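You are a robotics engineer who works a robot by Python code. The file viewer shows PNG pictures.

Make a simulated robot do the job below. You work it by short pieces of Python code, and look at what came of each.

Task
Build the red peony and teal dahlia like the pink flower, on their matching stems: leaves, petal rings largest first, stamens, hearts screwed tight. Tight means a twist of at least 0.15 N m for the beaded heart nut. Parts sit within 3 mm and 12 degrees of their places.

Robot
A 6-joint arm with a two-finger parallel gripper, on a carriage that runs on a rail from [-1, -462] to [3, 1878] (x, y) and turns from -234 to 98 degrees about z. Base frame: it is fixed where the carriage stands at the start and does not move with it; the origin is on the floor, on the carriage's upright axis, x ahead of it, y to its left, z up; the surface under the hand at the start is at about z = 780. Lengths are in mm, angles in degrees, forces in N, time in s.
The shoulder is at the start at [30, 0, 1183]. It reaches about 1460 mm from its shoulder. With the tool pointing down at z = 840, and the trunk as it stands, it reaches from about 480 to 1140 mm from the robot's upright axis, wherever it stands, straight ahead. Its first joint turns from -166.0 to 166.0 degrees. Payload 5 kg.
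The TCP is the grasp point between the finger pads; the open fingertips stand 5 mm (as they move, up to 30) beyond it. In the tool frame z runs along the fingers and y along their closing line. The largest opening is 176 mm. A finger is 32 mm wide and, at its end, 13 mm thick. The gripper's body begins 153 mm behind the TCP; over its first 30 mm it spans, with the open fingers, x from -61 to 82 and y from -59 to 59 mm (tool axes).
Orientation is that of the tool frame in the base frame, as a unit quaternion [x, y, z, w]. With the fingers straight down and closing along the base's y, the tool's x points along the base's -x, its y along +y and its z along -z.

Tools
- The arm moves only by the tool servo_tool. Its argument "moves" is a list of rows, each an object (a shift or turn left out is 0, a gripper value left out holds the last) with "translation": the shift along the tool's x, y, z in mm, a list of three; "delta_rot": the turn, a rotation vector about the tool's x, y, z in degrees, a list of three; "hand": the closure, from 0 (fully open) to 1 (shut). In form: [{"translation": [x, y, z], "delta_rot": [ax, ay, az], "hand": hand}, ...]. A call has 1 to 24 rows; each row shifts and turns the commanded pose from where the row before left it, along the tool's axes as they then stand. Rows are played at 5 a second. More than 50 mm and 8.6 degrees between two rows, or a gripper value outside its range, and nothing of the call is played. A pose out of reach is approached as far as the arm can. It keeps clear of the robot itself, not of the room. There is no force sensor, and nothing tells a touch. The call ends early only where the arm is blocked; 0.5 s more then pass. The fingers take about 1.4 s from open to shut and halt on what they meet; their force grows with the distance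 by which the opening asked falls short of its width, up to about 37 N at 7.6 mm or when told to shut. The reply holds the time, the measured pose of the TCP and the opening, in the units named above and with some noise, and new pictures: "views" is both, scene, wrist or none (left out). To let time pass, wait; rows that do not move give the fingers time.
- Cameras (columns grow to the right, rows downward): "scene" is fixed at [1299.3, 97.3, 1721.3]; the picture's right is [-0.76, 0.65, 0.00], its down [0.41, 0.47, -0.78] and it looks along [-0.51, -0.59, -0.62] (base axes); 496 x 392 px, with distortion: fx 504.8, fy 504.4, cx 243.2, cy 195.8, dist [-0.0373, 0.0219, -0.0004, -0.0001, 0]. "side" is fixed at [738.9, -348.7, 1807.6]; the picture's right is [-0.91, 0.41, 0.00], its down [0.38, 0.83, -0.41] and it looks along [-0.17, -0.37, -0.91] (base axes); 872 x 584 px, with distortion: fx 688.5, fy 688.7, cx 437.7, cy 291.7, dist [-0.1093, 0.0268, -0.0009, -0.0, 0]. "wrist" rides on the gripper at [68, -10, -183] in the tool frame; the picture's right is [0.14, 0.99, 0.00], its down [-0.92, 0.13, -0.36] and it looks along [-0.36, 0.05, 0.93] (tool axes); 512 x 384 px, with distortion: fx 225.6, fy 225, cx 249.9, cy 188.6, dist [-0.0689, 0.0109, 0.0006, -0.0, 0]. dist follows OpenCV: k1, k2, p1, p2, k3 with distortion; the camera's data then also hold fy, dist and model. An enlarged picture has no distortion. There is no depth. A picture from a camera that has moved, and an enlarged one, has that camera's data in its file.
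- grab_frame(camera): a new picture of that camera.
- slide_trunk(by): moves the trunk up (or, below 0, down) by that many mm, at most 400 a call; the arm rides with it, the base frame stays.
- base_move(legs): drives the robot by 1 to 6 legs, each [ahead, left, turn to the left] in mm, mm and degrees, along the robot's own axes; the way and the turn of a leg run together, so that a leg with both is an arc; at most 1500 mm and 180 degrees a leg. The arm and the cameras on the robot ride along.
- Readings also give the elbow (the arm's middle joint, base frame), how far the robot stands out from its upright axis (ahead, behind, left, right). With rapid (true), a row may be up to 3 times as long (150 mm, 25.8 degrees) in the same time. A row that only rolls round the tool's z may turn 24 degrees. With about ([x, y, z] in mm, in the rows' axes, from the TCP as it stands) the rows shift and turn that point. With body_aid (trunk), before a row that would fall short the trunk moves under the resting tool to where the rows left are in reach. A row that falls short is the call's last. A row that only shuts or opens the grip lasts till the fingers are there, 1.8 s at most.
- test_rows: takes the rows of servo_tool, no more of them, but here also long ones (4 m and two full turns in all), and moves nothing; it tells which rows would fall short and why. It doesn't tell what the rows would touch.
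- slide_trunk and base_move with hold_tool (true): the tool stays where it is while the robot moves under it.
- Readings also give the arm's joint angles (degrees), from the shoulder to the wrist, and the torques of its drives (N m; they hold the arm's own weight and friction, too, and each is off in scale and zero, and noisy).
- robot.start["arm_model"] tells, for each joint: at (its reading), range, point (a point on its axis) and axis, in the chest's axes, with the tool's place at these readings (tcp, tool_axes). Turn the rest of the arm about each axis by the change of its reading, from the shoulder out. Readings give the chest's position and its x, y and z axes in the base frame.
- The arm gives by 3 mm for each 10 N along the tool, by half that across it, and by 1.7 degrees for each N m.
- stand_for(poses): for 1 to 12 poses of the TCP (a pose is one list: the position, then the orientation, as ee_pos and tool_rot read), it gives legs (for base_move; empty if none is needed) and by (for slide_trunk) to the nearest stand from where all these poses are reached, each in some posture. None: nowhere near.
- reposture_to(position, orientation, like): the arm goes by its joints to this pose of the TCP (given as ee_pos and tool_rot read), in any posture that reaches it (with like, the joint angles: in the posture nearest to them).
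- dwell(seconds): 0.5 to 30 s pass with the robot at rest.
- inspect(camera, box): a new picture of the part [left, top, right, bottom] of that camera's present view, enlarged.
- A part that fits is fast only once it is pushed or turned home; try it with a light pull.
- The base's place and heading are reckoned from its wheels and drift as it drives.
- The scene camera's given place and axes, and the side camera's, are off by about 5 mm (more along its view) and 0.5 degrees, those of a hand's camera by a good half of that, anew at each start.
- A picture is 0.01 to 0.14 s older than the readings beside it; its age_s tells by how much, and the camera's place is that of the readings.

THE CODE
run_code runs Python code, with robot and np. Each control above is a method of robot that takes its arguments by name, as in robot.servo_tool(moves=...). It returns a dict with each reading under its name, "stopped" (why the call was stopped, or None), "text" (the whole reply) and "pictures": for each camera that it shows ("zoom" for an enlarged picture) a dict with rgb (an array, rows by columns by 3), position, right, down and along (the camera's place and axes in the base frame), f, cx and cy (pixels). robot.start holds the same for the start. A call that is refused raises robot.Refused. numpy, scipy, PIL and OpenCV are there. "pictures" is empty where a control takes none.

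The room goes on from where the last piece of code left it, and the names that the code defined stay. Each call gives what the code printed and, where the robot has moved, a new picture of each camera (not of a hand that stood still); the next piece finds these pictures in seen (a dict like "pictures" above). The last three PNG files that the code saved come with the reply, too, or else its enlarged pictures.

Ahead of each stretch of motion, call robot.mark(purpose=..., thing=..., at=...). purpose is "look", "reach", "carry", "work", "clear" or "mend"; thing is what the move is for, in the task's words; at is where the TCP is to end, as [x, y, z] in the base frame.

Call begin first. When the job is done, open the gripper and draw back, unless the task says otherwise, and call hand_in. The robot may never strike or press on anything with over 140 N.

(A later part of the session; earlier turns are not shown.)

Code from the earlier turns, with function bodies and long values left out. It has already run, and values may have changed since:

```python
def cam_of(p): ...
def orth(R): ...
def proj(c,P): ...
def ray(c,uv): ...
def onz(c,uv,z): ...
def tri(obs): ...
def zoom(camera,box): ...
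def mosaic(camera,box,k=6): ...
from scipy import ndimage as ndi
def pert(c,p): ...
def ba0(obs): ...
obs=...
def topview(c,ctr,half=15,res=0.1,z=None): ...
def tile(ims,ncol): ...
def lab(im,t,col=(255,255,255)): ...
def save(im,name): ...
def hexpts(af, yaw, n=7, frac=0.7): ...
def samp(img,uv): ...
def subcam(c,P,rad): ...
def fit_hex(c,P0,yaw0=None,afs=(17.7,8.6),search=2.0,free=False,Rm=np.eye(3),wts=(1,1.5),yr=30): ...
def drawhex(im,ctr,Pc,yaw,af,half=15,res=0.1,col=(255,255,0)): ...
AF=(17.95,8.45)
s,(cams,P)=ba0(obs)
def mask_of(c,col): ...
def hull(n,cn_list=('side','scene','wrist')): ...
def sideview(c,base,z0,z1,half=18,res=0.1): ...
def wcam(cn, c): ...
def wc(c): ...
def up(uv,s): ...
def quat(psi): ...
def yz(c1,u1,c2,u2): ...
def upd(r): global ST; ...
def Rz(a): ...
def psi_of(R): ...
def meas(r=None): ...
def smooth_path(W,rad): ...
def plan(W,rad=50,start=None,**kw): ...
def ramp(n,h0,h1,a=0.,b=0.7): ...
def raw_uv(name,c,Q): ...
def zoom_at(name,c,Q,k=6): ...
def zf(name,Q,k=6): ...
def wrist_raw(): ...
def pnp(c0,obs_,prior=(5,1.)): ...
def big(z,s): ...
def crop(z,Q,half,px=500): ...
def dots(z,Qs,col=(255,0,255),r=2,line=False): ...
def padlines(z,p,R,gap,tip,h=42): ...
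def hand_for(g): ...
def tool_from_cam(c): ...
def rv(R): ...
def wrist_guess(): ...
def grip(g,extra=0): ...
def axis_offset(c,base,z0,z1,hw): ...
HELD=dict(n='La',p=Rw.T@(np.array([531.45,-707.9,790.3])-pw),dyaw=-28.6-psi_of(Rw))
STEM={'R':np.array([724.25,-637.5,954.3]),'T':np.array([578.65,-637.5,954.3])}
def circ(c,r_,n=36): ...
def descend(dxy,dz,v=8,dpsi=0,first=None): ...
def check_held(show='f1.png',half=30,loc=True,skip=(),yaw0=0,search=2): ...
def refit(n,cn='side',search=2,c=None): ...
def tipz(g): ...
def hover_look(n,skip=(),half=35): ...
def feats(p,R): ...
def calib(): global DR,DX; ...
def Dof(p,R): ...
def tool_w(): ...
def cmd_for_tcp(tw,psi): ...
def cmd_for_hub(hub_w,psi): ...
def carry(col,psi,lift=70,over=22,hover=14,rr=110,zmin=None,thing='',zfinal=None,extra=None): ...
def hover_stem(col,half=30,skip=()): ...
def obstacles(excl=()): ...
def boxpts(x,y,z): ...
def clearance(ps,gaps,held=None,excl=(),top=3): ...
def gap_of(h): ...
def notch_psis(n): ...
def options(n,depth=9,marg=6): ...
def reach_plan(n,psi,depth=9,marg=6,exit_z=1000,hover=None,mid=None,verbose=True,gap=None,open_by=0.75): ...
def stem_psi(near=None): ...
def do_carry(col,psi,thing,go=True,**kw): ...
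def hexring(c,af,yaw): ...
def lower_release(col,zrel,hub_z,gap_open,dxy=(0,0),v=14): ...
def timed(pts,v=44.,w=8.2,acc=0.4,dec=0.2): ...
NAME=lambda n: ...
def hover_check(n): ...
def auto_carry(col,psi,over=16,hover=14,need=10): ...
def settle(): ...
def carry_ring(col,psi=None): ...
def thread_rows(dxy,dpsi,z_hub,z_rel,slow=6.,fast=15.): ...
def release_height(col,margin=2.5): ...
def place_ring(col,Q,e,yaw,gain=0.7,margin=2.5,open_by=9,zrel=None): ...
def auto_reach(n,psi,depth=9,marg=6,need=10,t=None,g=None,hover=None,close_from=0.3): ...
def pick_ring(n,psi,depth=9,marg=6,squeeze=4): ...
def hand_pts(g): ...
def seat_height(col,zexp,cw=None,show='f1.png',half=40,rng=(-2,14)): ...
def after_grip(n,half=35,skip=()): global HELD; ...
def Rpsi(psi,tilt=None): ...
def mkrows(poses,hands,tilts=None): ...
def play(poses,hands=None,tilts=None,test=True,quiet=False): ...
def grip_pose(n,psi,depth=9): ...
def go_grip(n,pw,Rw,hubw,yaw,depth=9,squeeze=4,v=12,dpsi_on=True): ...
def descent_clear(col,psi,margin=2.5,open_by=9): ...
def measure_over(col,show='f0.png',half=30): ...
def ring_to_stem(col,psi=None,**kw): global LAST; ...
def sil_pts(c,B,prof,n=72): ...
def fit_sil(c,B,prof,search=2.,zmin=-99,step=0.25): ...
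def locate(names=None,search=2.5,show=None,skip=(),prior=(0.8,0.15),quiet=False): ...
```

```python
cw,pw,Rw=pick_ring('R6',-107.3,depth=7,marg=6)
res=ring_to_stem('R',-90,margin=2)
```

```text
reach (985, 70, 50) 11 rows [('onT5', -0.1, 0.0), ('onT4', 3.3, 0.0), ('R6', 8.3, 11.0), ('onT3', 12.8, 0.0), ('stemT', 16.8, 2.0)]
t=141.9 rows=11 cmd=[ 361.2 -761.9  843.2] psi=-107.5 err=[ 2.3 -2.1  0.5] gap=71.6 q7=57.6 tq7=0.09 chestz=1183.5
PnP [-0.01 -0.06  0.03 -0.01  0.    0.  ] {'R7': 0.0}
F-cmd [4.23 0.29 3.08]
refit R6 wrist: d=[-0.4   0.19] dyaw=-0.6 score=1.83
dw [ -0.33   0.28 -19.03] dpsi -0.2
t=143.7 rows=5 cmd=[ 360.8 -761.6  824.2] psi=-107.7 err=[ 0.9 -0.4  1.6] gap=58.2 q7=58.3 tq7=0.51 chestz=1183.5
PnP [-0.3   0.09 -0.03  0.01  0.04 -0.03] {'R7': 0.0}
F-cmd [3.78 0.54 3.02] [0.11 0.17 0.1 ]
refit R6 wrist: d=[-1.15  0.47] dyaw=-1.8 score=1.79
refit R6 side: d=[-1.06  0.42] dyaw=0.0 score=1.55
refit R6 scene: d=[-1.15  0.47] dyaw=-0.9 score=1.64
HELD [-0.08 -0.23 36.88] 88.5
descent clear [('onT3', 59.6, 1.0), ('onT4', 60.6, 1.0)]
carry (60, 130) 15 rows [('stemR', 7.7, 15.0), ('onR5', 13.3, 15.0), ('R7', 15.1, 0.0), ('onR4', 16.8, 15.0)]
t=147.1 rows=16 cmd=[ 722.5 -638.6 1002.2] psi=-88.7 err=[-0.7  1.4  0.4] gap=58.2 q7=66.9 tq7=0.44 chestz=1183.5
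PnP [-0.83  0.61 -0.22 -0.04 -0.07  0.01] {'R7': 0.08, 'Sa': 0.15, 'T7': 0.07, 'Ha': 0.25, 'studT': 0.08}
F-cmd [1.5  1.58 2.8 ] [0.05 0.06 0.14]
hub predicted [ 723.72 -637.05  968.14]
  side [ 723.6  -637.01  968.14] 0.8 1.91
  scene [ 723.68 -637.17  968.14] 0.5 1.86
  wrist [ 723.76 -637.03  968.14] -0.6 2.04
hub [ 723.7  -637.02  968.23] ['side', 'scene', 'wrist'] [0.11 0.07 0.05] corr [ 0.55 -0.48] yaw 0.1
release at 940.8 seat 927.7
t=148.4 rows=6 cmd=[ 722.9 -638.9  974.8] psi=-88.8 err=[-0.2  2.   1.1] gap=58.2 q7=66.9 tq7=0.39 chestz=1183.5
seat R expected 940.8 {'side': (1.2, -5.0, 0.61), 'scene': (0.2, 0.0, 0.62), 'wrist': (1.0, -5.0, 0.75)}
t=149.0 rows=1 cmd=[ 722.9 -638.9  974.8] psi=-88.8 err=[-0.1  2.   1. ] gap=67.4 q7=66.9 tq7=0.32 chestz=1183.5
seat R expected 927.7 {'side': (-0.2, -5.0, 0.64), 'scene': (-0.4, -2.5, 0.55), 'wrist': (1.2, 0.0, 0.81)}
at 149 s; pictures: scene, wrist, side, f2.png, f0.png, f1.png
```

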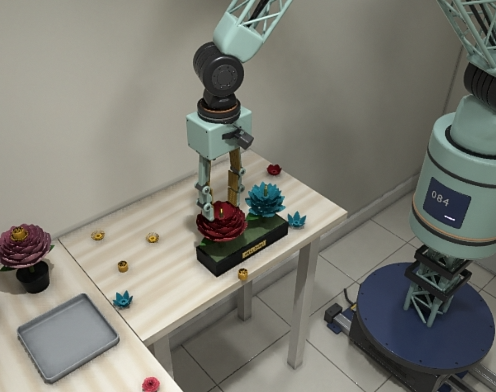

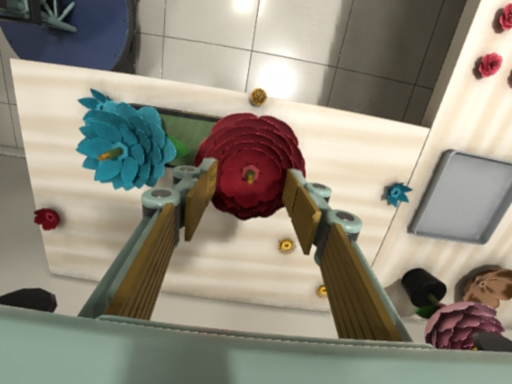

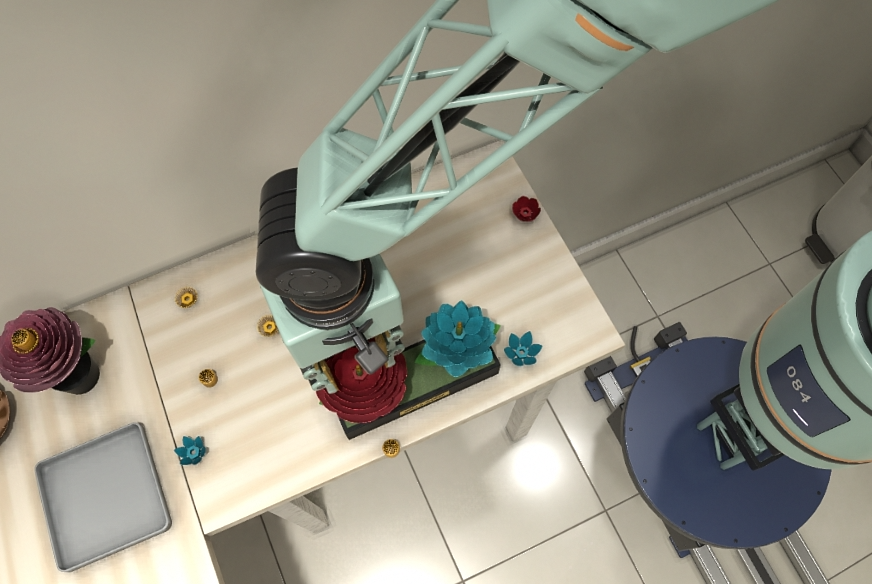

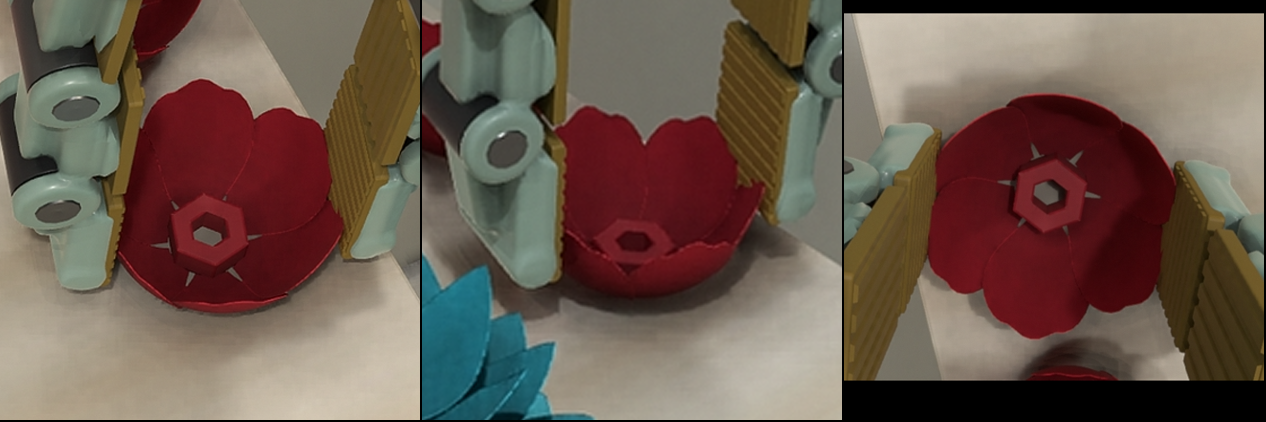

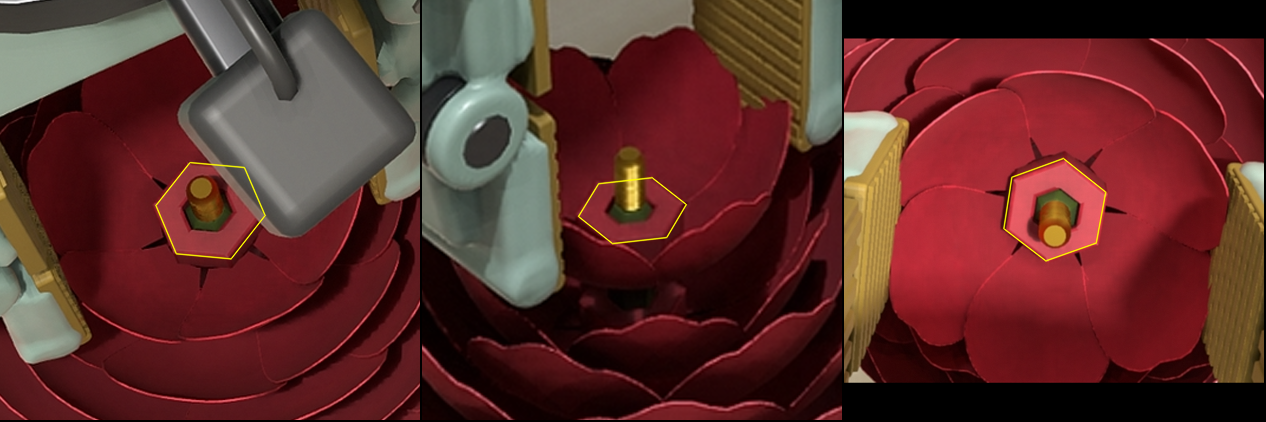

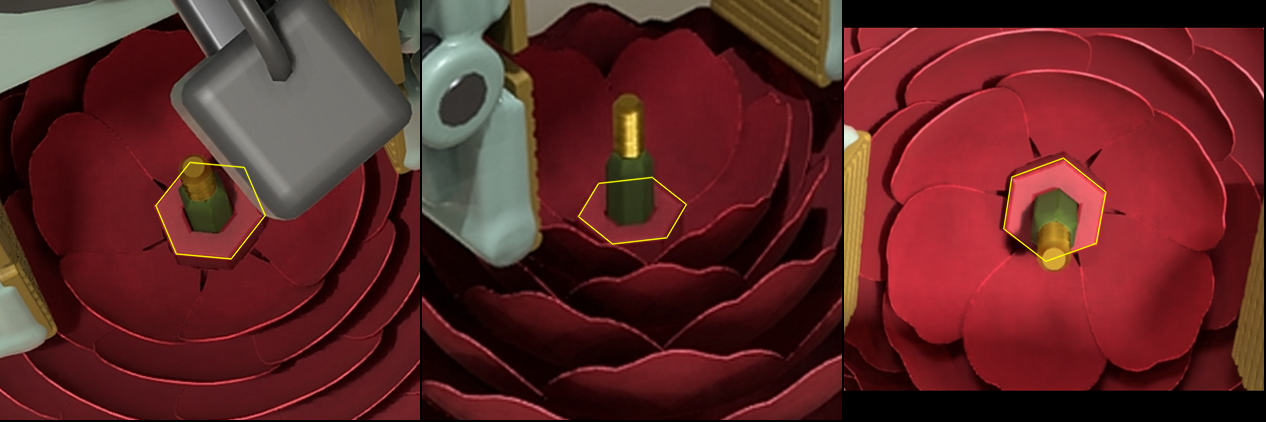

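```python
cw,pw,Rw=pick_ring('T6',-17.4,depth=7,marg=6)
res=ring_to_stem('T',-30,margin=2)
```

```text
reach (np.float64(996.7927326273439), 180, 100) 15 rows [('onR5', 2.2, 0.0), ('onR6', 2.5, 0.0), ('onR4', 5.7, 0.0), ('T6', 6.9, 15.0), ('onR3', 11.2, 0.0)]
t=152.5 rows=15 cmd=[ 477.  -610.1  839.6] psi=-17.6 err=[-1.7  1.   0.4] gap=62.4 q7=-7.8 tq7=0.5 chestz=1183.5
PnP [-0.17  0.16  0.2   0.    0.02  0.04] {'R7': 0.0, 'Ha': 0.0}
F-cmd [2.72 0.38 3.06]
refit T6 wrist: d=[-0.59 -0.67] dyaw=-0.4 score=2.00
dw [ -0.3   -0.9  -19.16] dpsi -0.14
t=154.4 rows=5 cmd=[ 476.7 -611.   820.4] psi=-17.7 err=[-0.5  0.2  1.1] gap=51.8 q7=-9.3 tq7=0.43 chestz=1183.5
no landmarks
F-cmd [2.95 0.2  2.9 ] [0.1  0.13 0.13]
refit T6 wrist: d=[ 0.04 -1.25] dyaw=-0.4 score=2.03
refit T6 side: d=[-0.06 -0.53] dyaw=2.6 score=1.17
refit T6 scene: d=[ 0.21 -0.7 ] dyaw=-3.2 score=1.43
HELD [-0.51 -0.27 33.06] 29.8
descent clear [('onR1', 57.5, 1.0), ('onR2', 58.3, 1.0)]
carry (120, 70) 10 rows [('leafT', 3.0, 2.6), ('stemT', 7.8, 10.0), ('onT1', 16.2, 3.2), ('onT2', 18.1, 3.6)]
t=156.8 rows=11 cmd=[ 575.8 -637.5  998.5] psi=-30.0 err=[-1.   0.6  1. ] gap=51.8 q7=3.0 tq7=0.5 chestz=1183.5
PnP [-1.45  1.17 -0.47 -0.08 -0.34  0.02] {'R7': 0.04, 'Sa': 0.24, 'Hb': 0.1, 'studR': 0.1}
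F-cmd [2.28 1.37 2.81] [ 0.02 -0.21  0.15]
hub predicted [ 578.48 -636.6   968.27]
  side [ 579.34 -634.51  968.27] 3.7 0.46
  scene [ 579.54 -637.31  968.27] -20.5 0.95
  wrist [ 578.51 -636.61  968.27] 0.4 1.74
hub [ 578.51 -636.61  968.27] ['wrist'] [0] corr [ 0.14 -0.89] yaw 0.4
release at 937.3 seat 927.7
t=158.4 rows=7 cmd=[ 575.9 -638.1  967.6] psi=-30.3 err=[0.7 0.  1. ] gap=51.8 q7=3.0 tq7=0.45 chestz=1183.5
seat T expected 937.3 {'side': (-3.0, -2.5, 0.25), 'scene': (9.4, 5.0, 0.43), 'wrist': (1.0, 5.0, 0.67)}
t=159.2 rows=1 cmd=[ 575.9 -638.1  967.6] psi=-30.3 err=[0.7 0.  1.3] gap=61.0 q7=3.5 tq7=0.35 chestz=1183.5
seat T expected 927.7 {'side': (-3.0, 5.0, 0.28), 'scene': (0.0, 0.0, 0.43), 'wrist': (1.2, 0.0, 0.62)}
at 159 s; pictures: scene, wrist, side, f2.png, f0.png, f1.png
```

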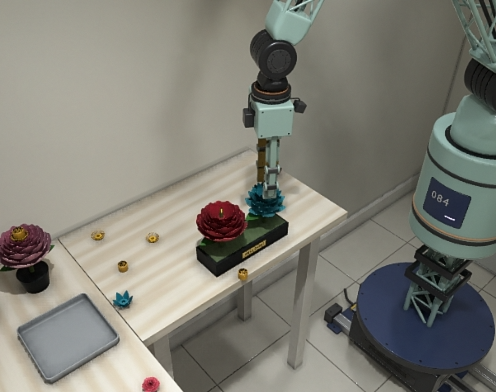

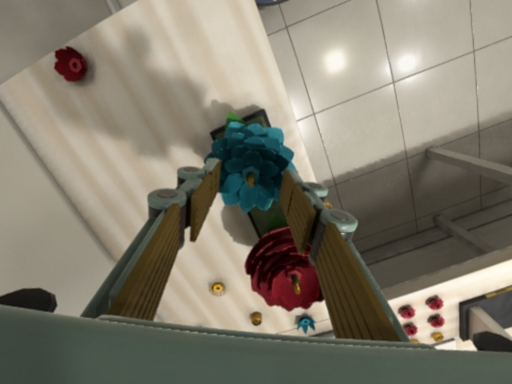

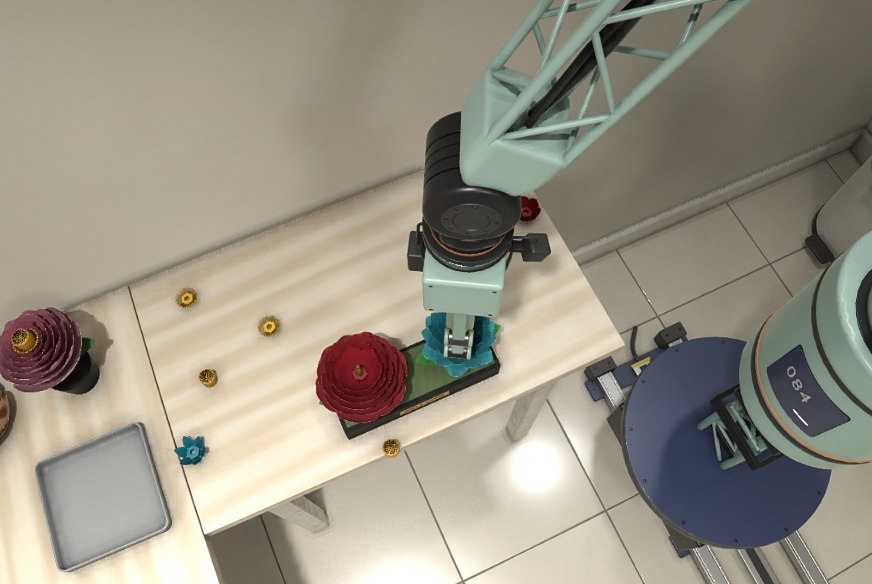

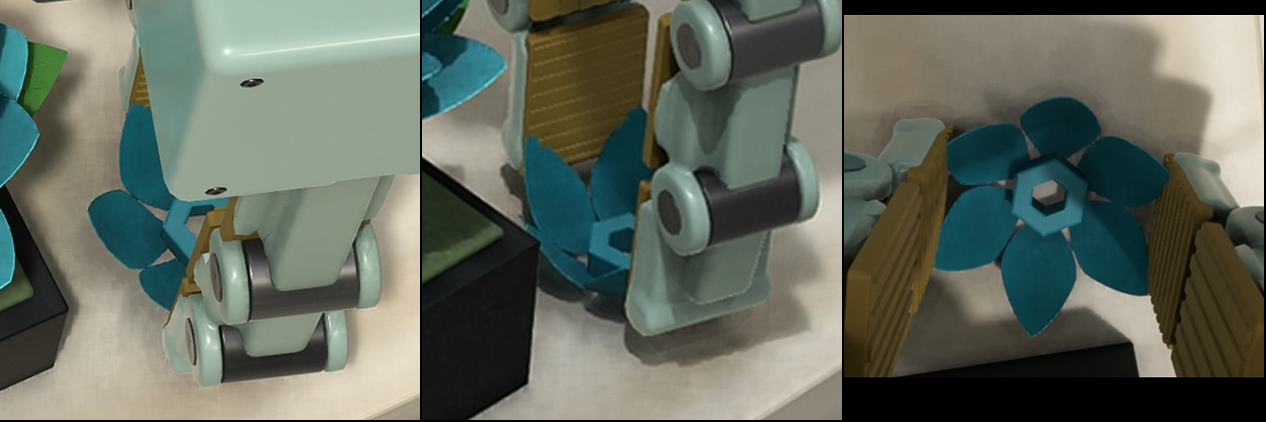

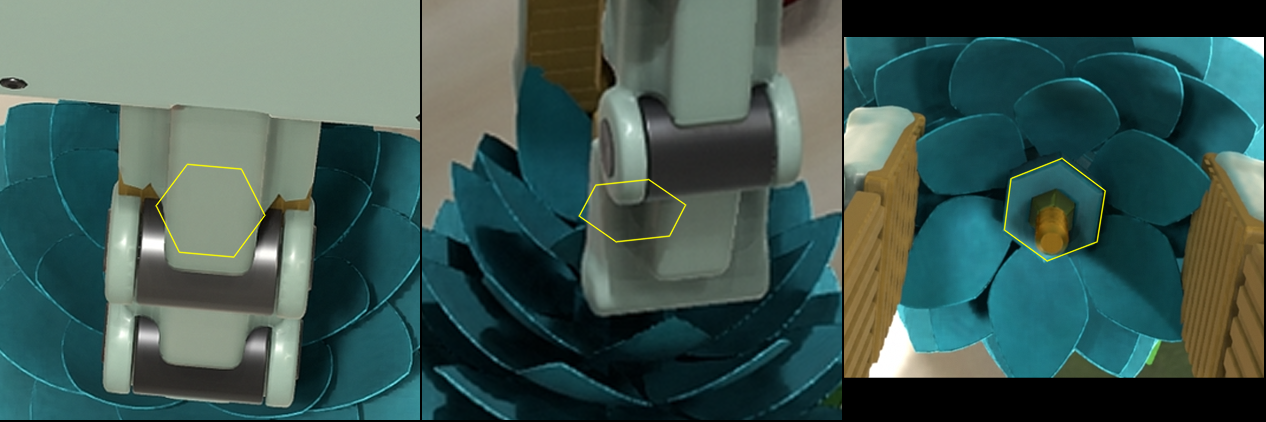

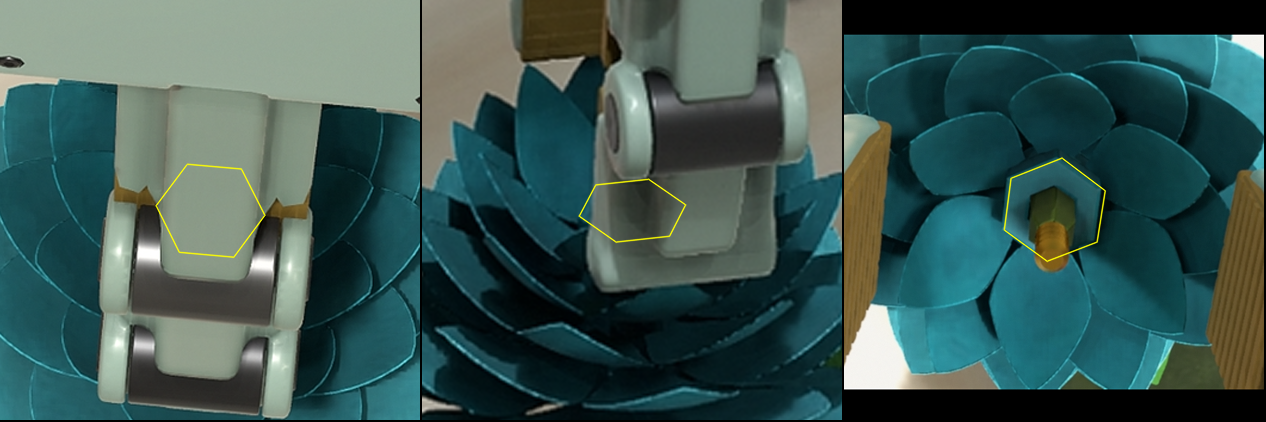

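```python
cw,pw,Rw=pick_ring('R7',-41.4,depth=5.2,marg=6)
def seat_fixed(col,zexp,show='f1.png',half=40):
    res={};ims=[]
    for cn in('side','scene'):
        Q=np.r_[STEM[col][:2],zexp]; z=zf(cn,Q)
        c=subcam(z,Q+[0,0,5],30); px=np.linalg.norm(Q-c['pos'])/c['f']; img=ndi.gaussian_filter(np.log(c['rgb'].astype(np.float32)+12),(0.7,0.7,0))
        best=(0,0,0)
        for yaw in(-5,-2.5,0,2.5,5):
            p,N=hexpts(AF[0],yaw); d=max(0.25,px)
            for dz in np.arange(-3,14,0.2):
                q=np.stack([p+N*d,p-N*d]); q=np.concatenate([q,np.zeros(q.shape[:-1]+(1,))],-1)+Q+[0,0,dz]
                v=samp(img,proj(c,q)); s=np.mean(np.sqrt(np.linalg.norm(v[0]-v[1],axis=-1)+.003))
                if s>best[0]: best=(s,dz,yaw)
        res[cn]=(float(round(best[1],1)),best[2],round(float(best[0]),2))
        zc_=crop(z,Q,half,500); dots(zc_,hexring(Q,AF[0],0),(255,255,0),line=True); ims.append(zc_['rgb'])
    print('seat',col,zexp,res)
    if show: save(tile(ims,2),show)
seat_fixed('T',927.7)
```

```text
reach (1000, 70, 50) 13 rows [('onT6', 1.8, 0.2), ('onT5', 2.1, 0.0), ('R7', 8.3, 13.0), ('onT4', 10.1, 0.0), ('stemT', 17.7, 2.6)]
t=162.3 rows=13 cmd=[ 353.7 -830.5  836.9] psi=-41.6 err=[1.1 0.3 1.8] gap=58.3 q7=-13.2 tq7=0.3 chestz=1183.5
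no landmarks
F-cmd [4.69 0.5  3.15]
refit R7 wrist: d=[ 0.45 -0.49] dyaw=0.8 score=1.73
dw [  0.51  -0.51 -16.18] dpsi 0.49
t=164.7 rows=4 cmd=[ 354.2 -831.   820.7] psi=-41.1 err=[ 0.5  0.  -0.3] gap=45.3 q7=-13.8 tq7=0.39 chestz=1183.5
no landmarks
F-cmd [4.7  0.52 3.17] [0.09 0.12 0.13]
refit R7 wrist: d=[ 0.14 -0.29] dyaw=0.1 score=1.70
refit R7 side: d=[-0.74  2.43] dyaw=-1.6 score=0.50
refit R7 scene: d=[-2.52 -4.65] dyaw=-21.1 score=0.67
HELD [ 0.34 -0.08 33.6 ] 59.7
seat T 927.7 {'side': (0.0, 0, 0.83), 'scene': (0.0, 0, 0.67)}
at 165 s; pictures: scene, wrist, side, f2.png, f1.png
```

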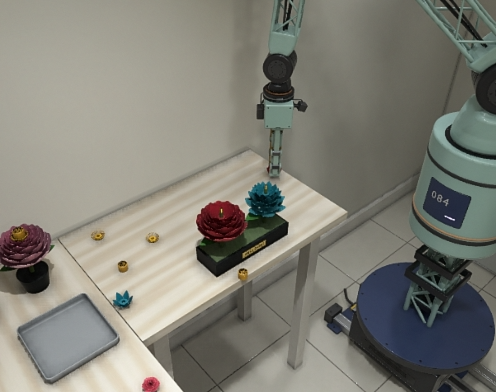

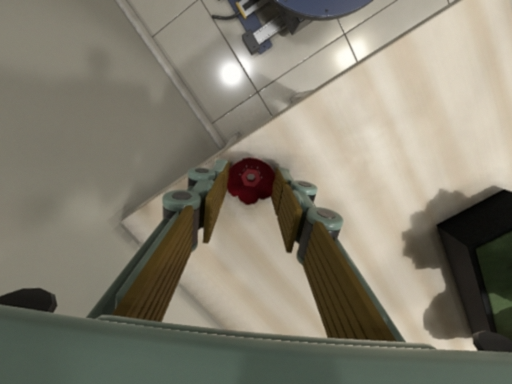

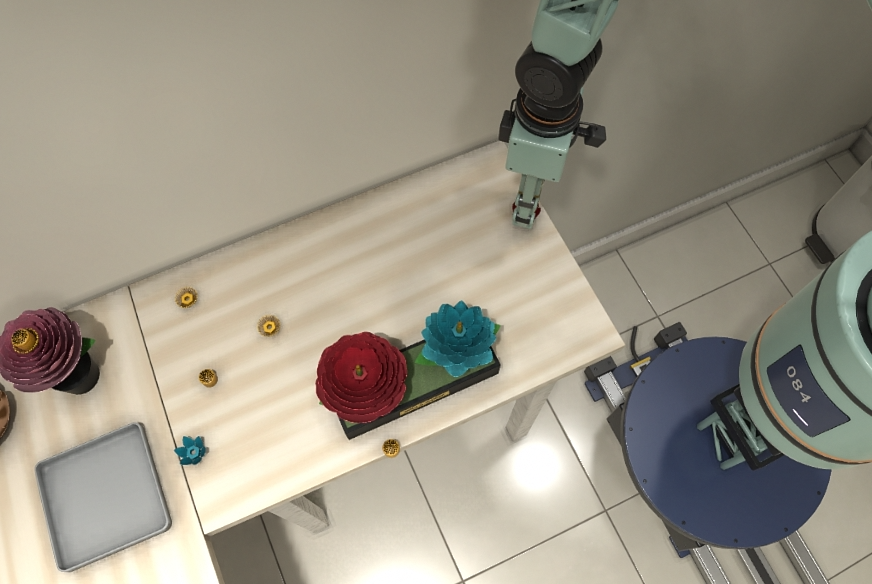

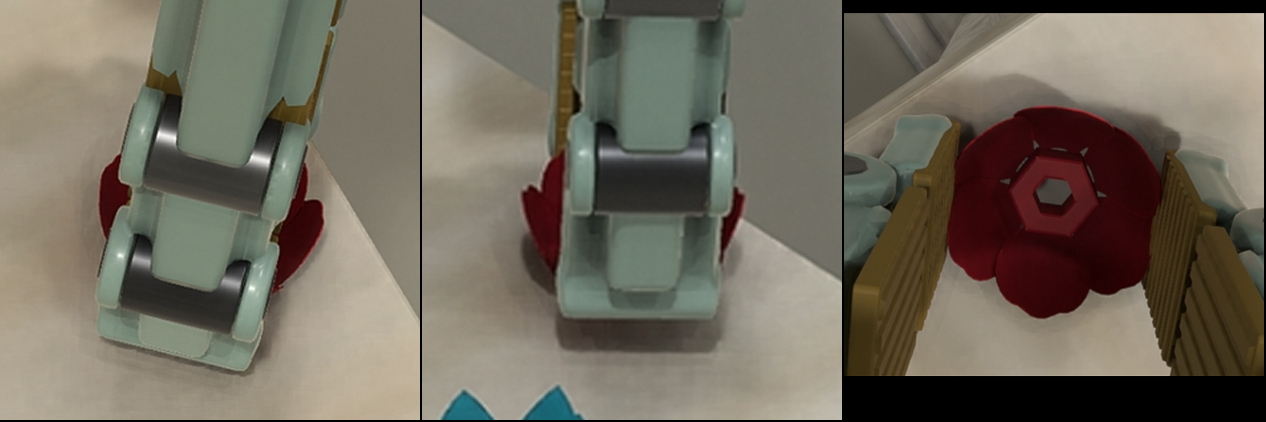

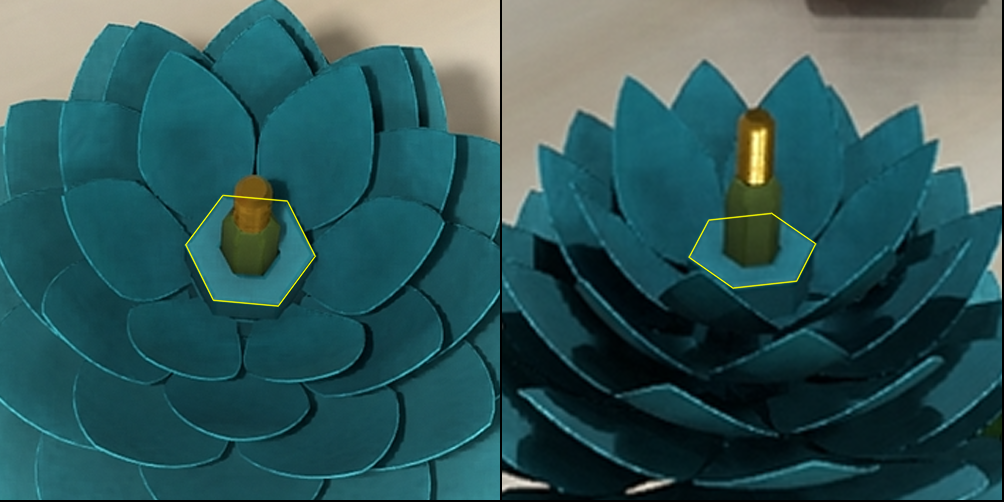

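```python
assert HELD['ok']
LAST=carry_ring('R',-60); Q,e,yaw,pw,Rw,out=LAST
print(release_height('R',1.5), out['sure'])
```

```text
carry (60, 70) 15 rows [('stemR', 7.8, 15.0), ('onR6', 11.3, 15.0), ('onR5', 13.3, 15.0), ('onT5', 14.5, 8.0)]
t=168.1 rows=16 cmd=[ 722.6 -639.   999. ] psi=-59.9 err=[0.1 0.5 0.6] gap=45.3 q7=38.4 tq7=0.45 chestz=1183.5
PnP [-0.71  0.5  -0.17 -0.14 -0.11 -0.14] {'Sa': 0.16, 'Sb': 0.06, 'T7': 0.08, 'Ha': 0.22, 'Hb': 0.1, 'studT': 0.28}
F-cmd [1.49 1.12 3.  ] [-0.05  0.01 -0.01]
hub predicted [ 723.81 -637.63  968.35]
  side [ 724.15 -637.6   968.35] -0.6 1.69
  scene [ 722.33 -636.98  968.35] 9.6 0.81
  wrist [ 723.77 -637.71  968.35] -0.5 1.86
hub [ 724.11 -638.16  966.7 ] ['side', 'wrist'] [0.01 0.01] corr [0.14 0.66] yaw -0.6
945.8870682258167 True
at 168 s; pictures: scene, wrist, side, f0.png
```

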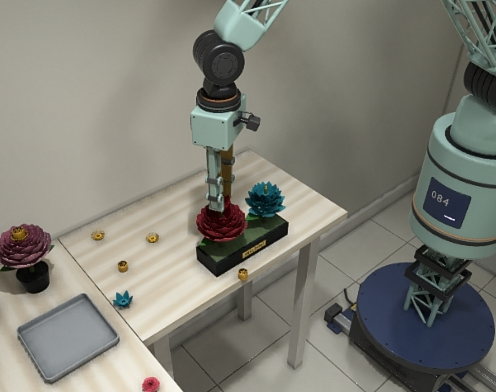

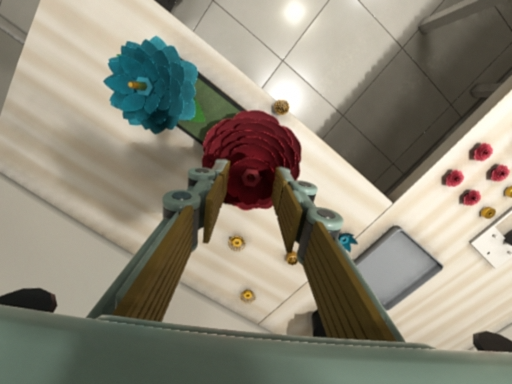

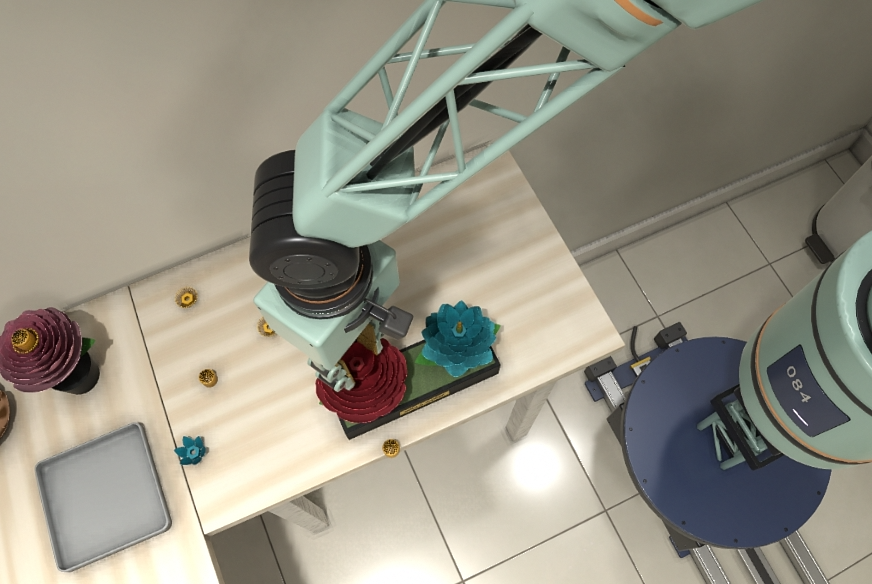

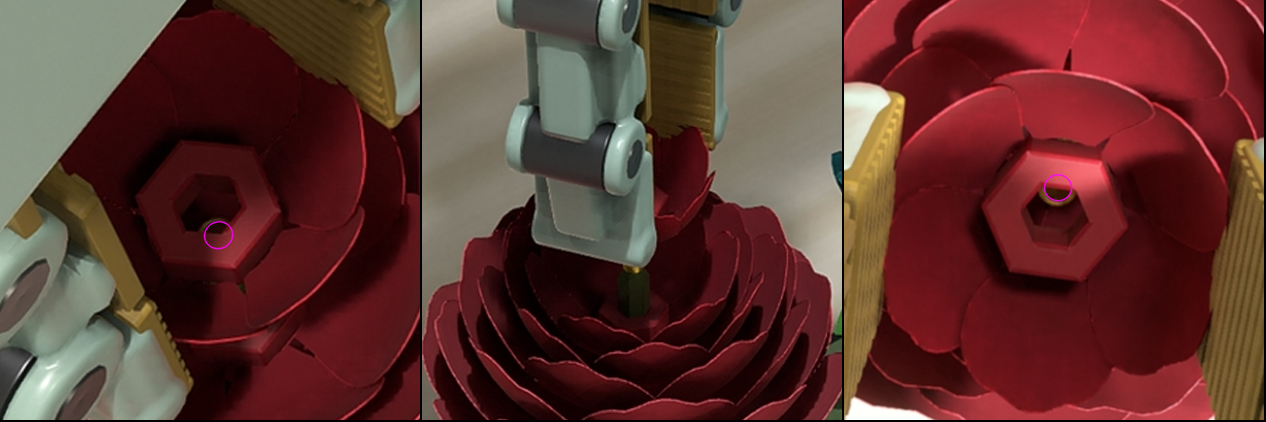

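```python
Q=np.array([724.05,-637.65,968.3]); e=STEM['R'][:2]-Q[:2]
res=place_ring('R',Q,e,-0.5,gain=1,margin=1.0)
```

```text
release at 945.4 seat 935.7
t=169.2 rows=4 cmd=[ 722.8 -638.8  976. ] psi=-59.5 err=[-0.7  2.   1. ] gap=45.3 q7=38.0 tq7=0.4 chestz=1183.5
seat R expected 945.4 {'side': (-0.8, -5.0, 0.67), 'scene': (6.8, -5.0, 0.48), 'wrist': (0.2, 0.0, 0.88)}
t=170.0 rows=1 cmd=[ 722.8 -638.8  976. ] psi=-59.5 err=[-0.6  1.9  1. ] gap=54.7 q7=37.7 tq7=0.46 chestz=1183.5
seat R expected 935.7 {'side': (0.0, -5.0, 0.68), 'scene': (19.8, 5.0, 0.48), 'wrist': (0.8, 0.0, 0.94)}
at 170 s; pictures: scene, wrist, side, f0.png, f1.png
```

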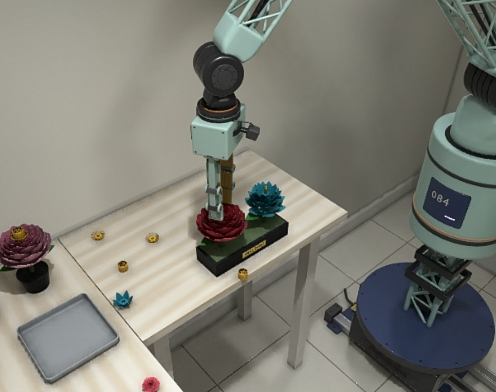

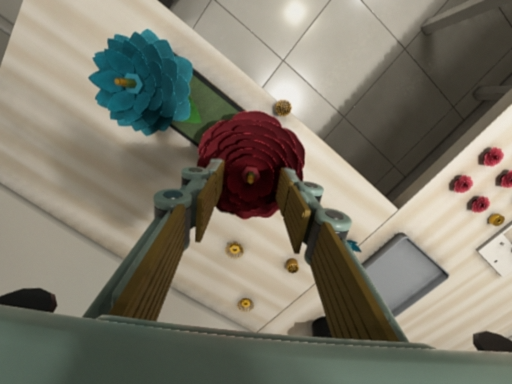

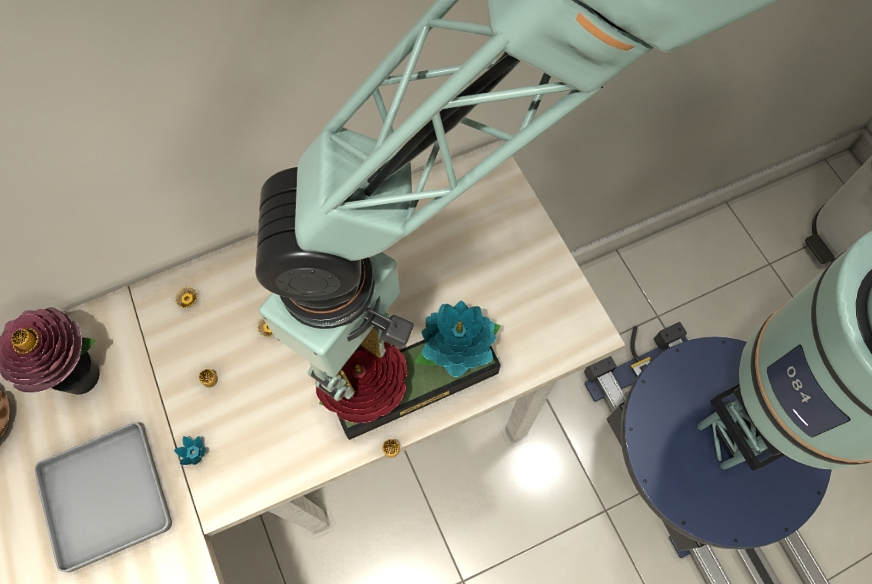

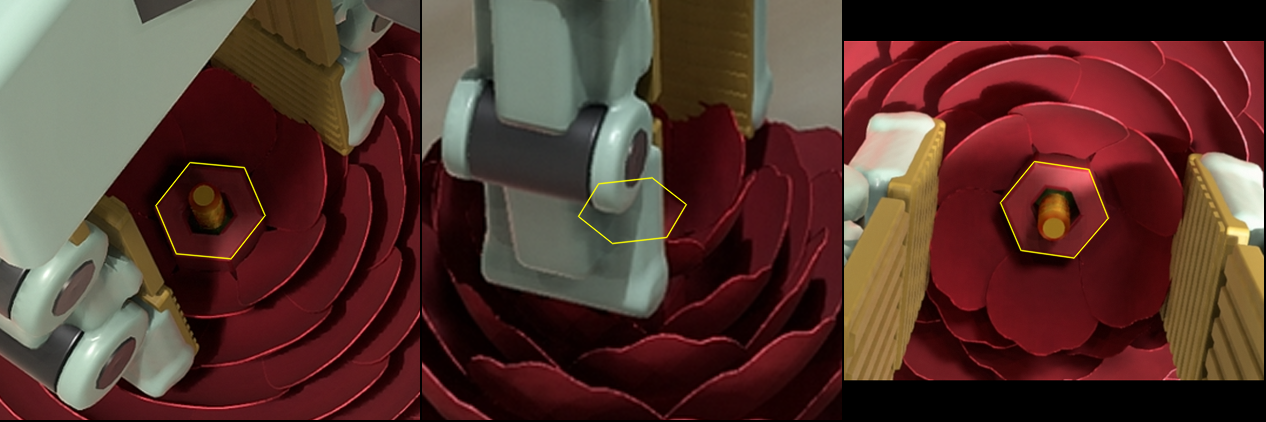

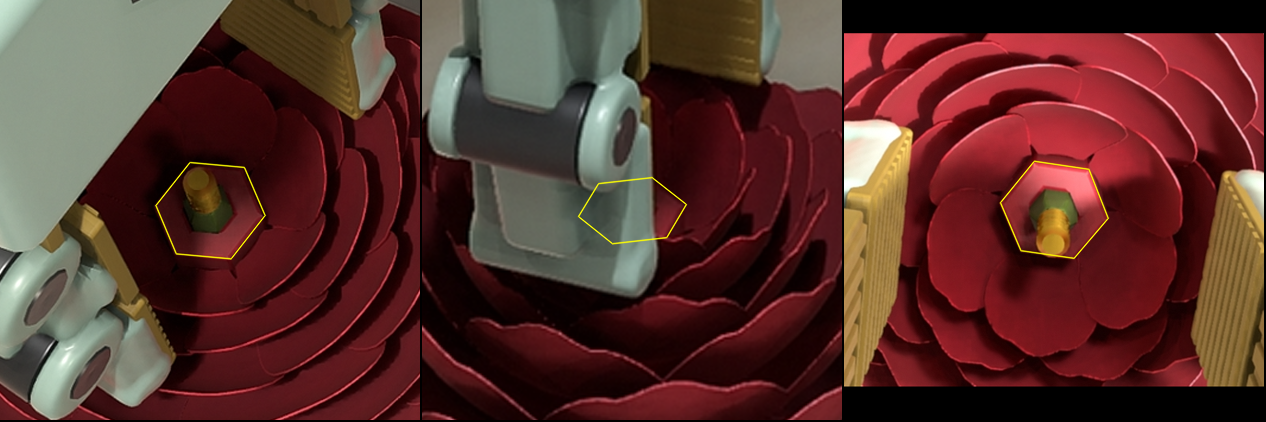

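```python
cw,pw,Rw=pick_ring('T7',-83.2,depth=6,marg=6)
seat_fixed('R',935.7)
```

```text
reach (np.float64(998.0382491075986), 70, 50) 12 rows [('onR6', 0.9, 0.0), ('onR5', 2.9, 0.0), ('onR7', 3.3, 0.0), ('onR4', 6.4, 0.0), ('T7', 7.1, 12.0)]
t=172.9 rows=12 cmd=[ 995.4 -674.3  836.2] psi=-83.4 err=[-0.3  2.1  0.9] gap=52.6 q7=65.3 tq7=0.41 chestz=1183.5
PnP [ 0.    0.19 -0.17  0.05 -0.02 -0.02] {'Sa': 0.0}
F-cmd [1.16 2.94 3.15]
refit T7 wrist: d=[-0.09 -0.01] dyaw=-0.5 score=1.86
dw [ -0.08  -0.39 -15.76] dpsi -0.12
t=174.4 rows=4 cmd=[ 995.3 -674.7  820.4] psi=-83.5 err=[0.3 1.2 1. ] gap=41.5 q7=65.4 tq7=0.29 chestz=1183.5
PnP [ 0.34  0.02 -0.26  0.04 -0.07  0.04] {'Sa': 0.01}
F-cmd [1.74 2.77 3.12] [0.12 0.04 0.17]
refit T7 wrist: d=[ 0.4  -0.28] dyaw=-1.6 score=1.83
refit T7 side: d=[ 0.28 -0.22] dyaw=0.1 score=2.12
refit T7 scene: d=[ 0.21 -0.19] dyaw=-1.2 score=2.04
HELD [-0.09 -0.12 33.26] 58.6
seat R 935.7 {'side': (-0.2, -5, 0.76), 'scene': (-0.6, -2.5, 0.67)}
at 174 s; pictures: scene, wrist, side, f2.png, f1.png
```

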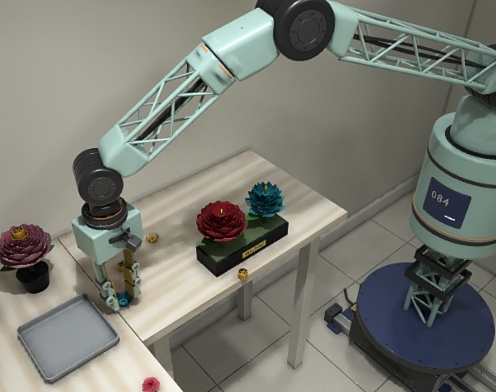

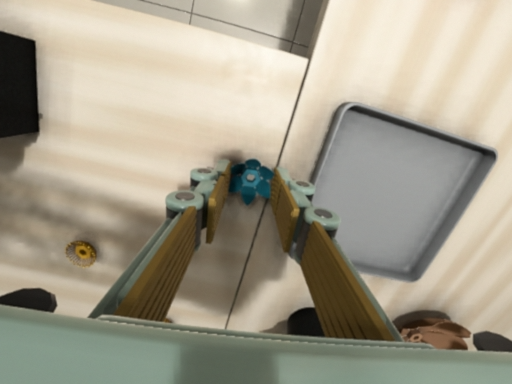

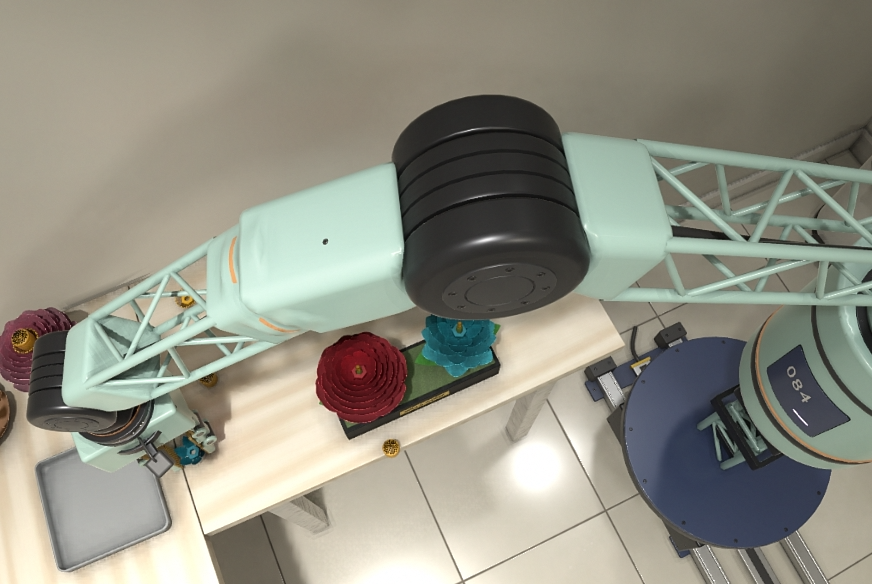

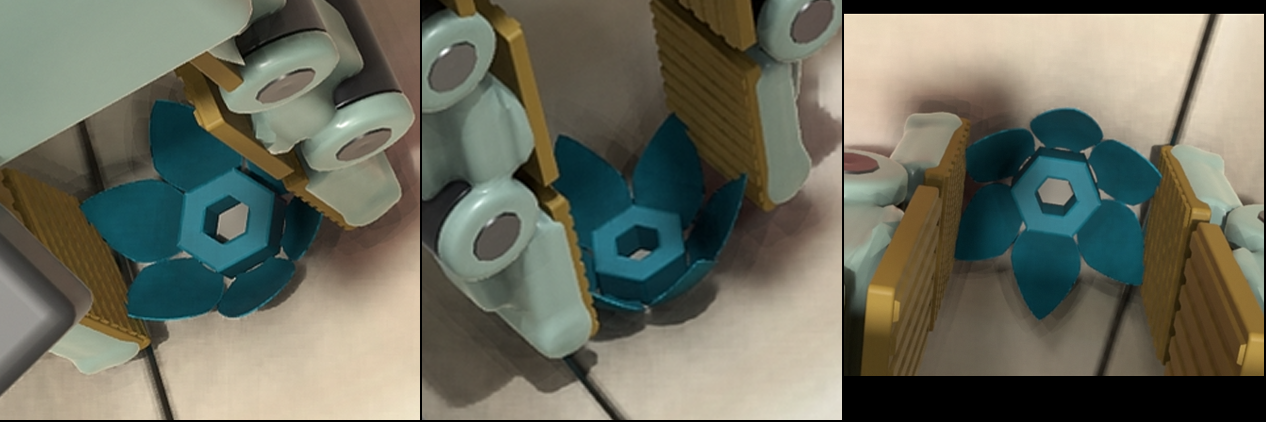

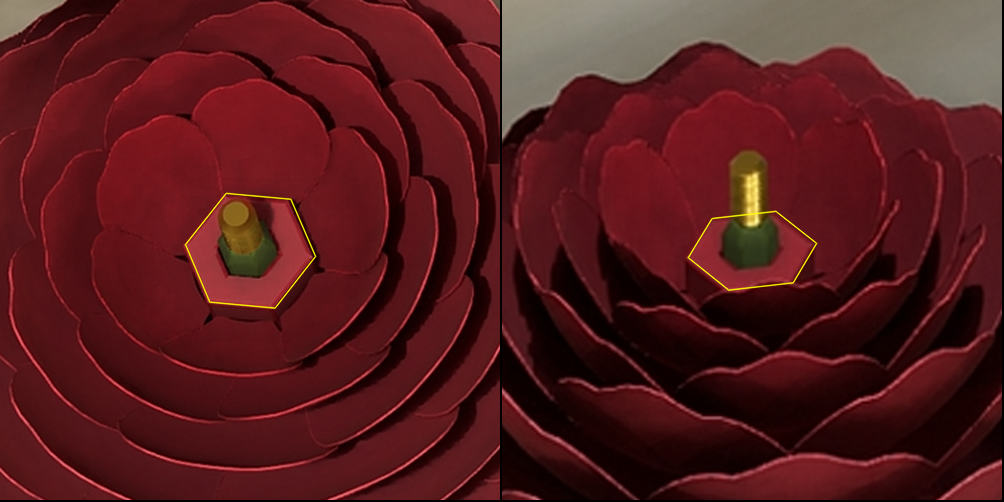

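```python
res=ring_to_stem('T',-120,margin=1.5)
# stamen crown: bead ring radius and height
def beadring(n):
    best=[]
    for cn in('side','scene','wrist'):
        if n not in obs[cn]: continue
        c=subcam(cams[cn],P[n],30); im=c['rgb'].astype(np.float32); y=np.clip(im[...,0]+im[...,1]-2.5*im[...,2],0,None)
        Z=np.arange(-2,14,0.25);Rr=np.arange(13,24,0.25)
        S=np.array([[ndi.map_coordinates(y,proj(c,circ(P[n]+[0,0,z_],r_,180))[:,::-1].T,order=1).mean() for r_ in Rr] for z_ in Z]); best.append(S/S.max())
    S=np.sum(best,0); i,j=np.unravel_index(S.argmax(),S.shape); return Z[i],Rr[j]
print(beadring('Sa'),beadring('Sb'))
ims=[]
for cn in('side','scene'):
    z=crop(cams[cn],P['Sa'],26,520); zb,rb=beadring('Sa'); dots(z,circ(P['Sa']+[0,0,zb],rb),r=1); ims.append(z['rgb'])
save(tile(ims,2),'f2.png')
```

```text
descent clear [('onR2', 50.2, 1.0), ('onR1', 52.0, 1.0)]
carry (60, 170) 16 rows [('stemT', 7.8, 16.0), ('onR5', 14.2, 8.4), ('onR4', 14.2, 7.4), ('onR6', 14.8, 8.4)]
t=178.0 rows=17 cmd=[ 576.3 -638.3  998.7] psi=-118.7 err=[-0.4  0.8  0.9] gap=41.5 q7=91.5 tq7=0.29 chestz=1183.5
PnP [-1.42  0.75 -0.52  0.05 -0.    0.41] {'Sa': 0.03, 'Ha': 0.01, 'studR': 0.04}
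F-cmd [1.67 1.48 2.26] [0.14 0.11 0.54]
hub predicted [ 577.72 -636.75  967.72]
  side [ 577.76 -636.66  967.72] 0.6 1.91
  scene [ 577.85 -636.85  967.72] 1.9 1.88
  wrist [ 577.67 -636.8   967.72] 0.7 2.08
hub [ 577.82 -636.74  967.74] ['side', 'scene'] [0.1 0.1] corr [ 0.83 -0.76] yaw 0.7
release at 942.2 seat 935.7
t=179.6 rows=6 cmd=[ 576.8 -638.8  973.2] psi=-119.2 err=[0.6 1.1 0.2] gap=41.5 q7=92.6 tq7=0.5 chestz=1183.5
seat T expected 942.2 {'side': (-0.6, 2.5, 0.62), 'scene': (-0.6, -2.5, 0.65), 'wrist': (0.8, 0.0, 0.73)}
t=180.1 rows=1 cmd=[ 576.8 -638.8  973.2] psi=-119.2 err=[0.5 1.2 0.4] gap=50.0 q7=92.6 tq7=0.51 chestz=1183.5
seat T expected 935.7 {'side': (-0.4, 0.0, 0.69), 'scene': (-0.4, 2.5, 0.71), 'wrist': (1.2, 0.0, 0.75)}
(np.float64(4.5), np.float64(17.25)) (np.float64(4.5), np.float64(17.25))
at 180 s; pictures: scene, wrist, side, f0.png, f1.png, f2.png
```

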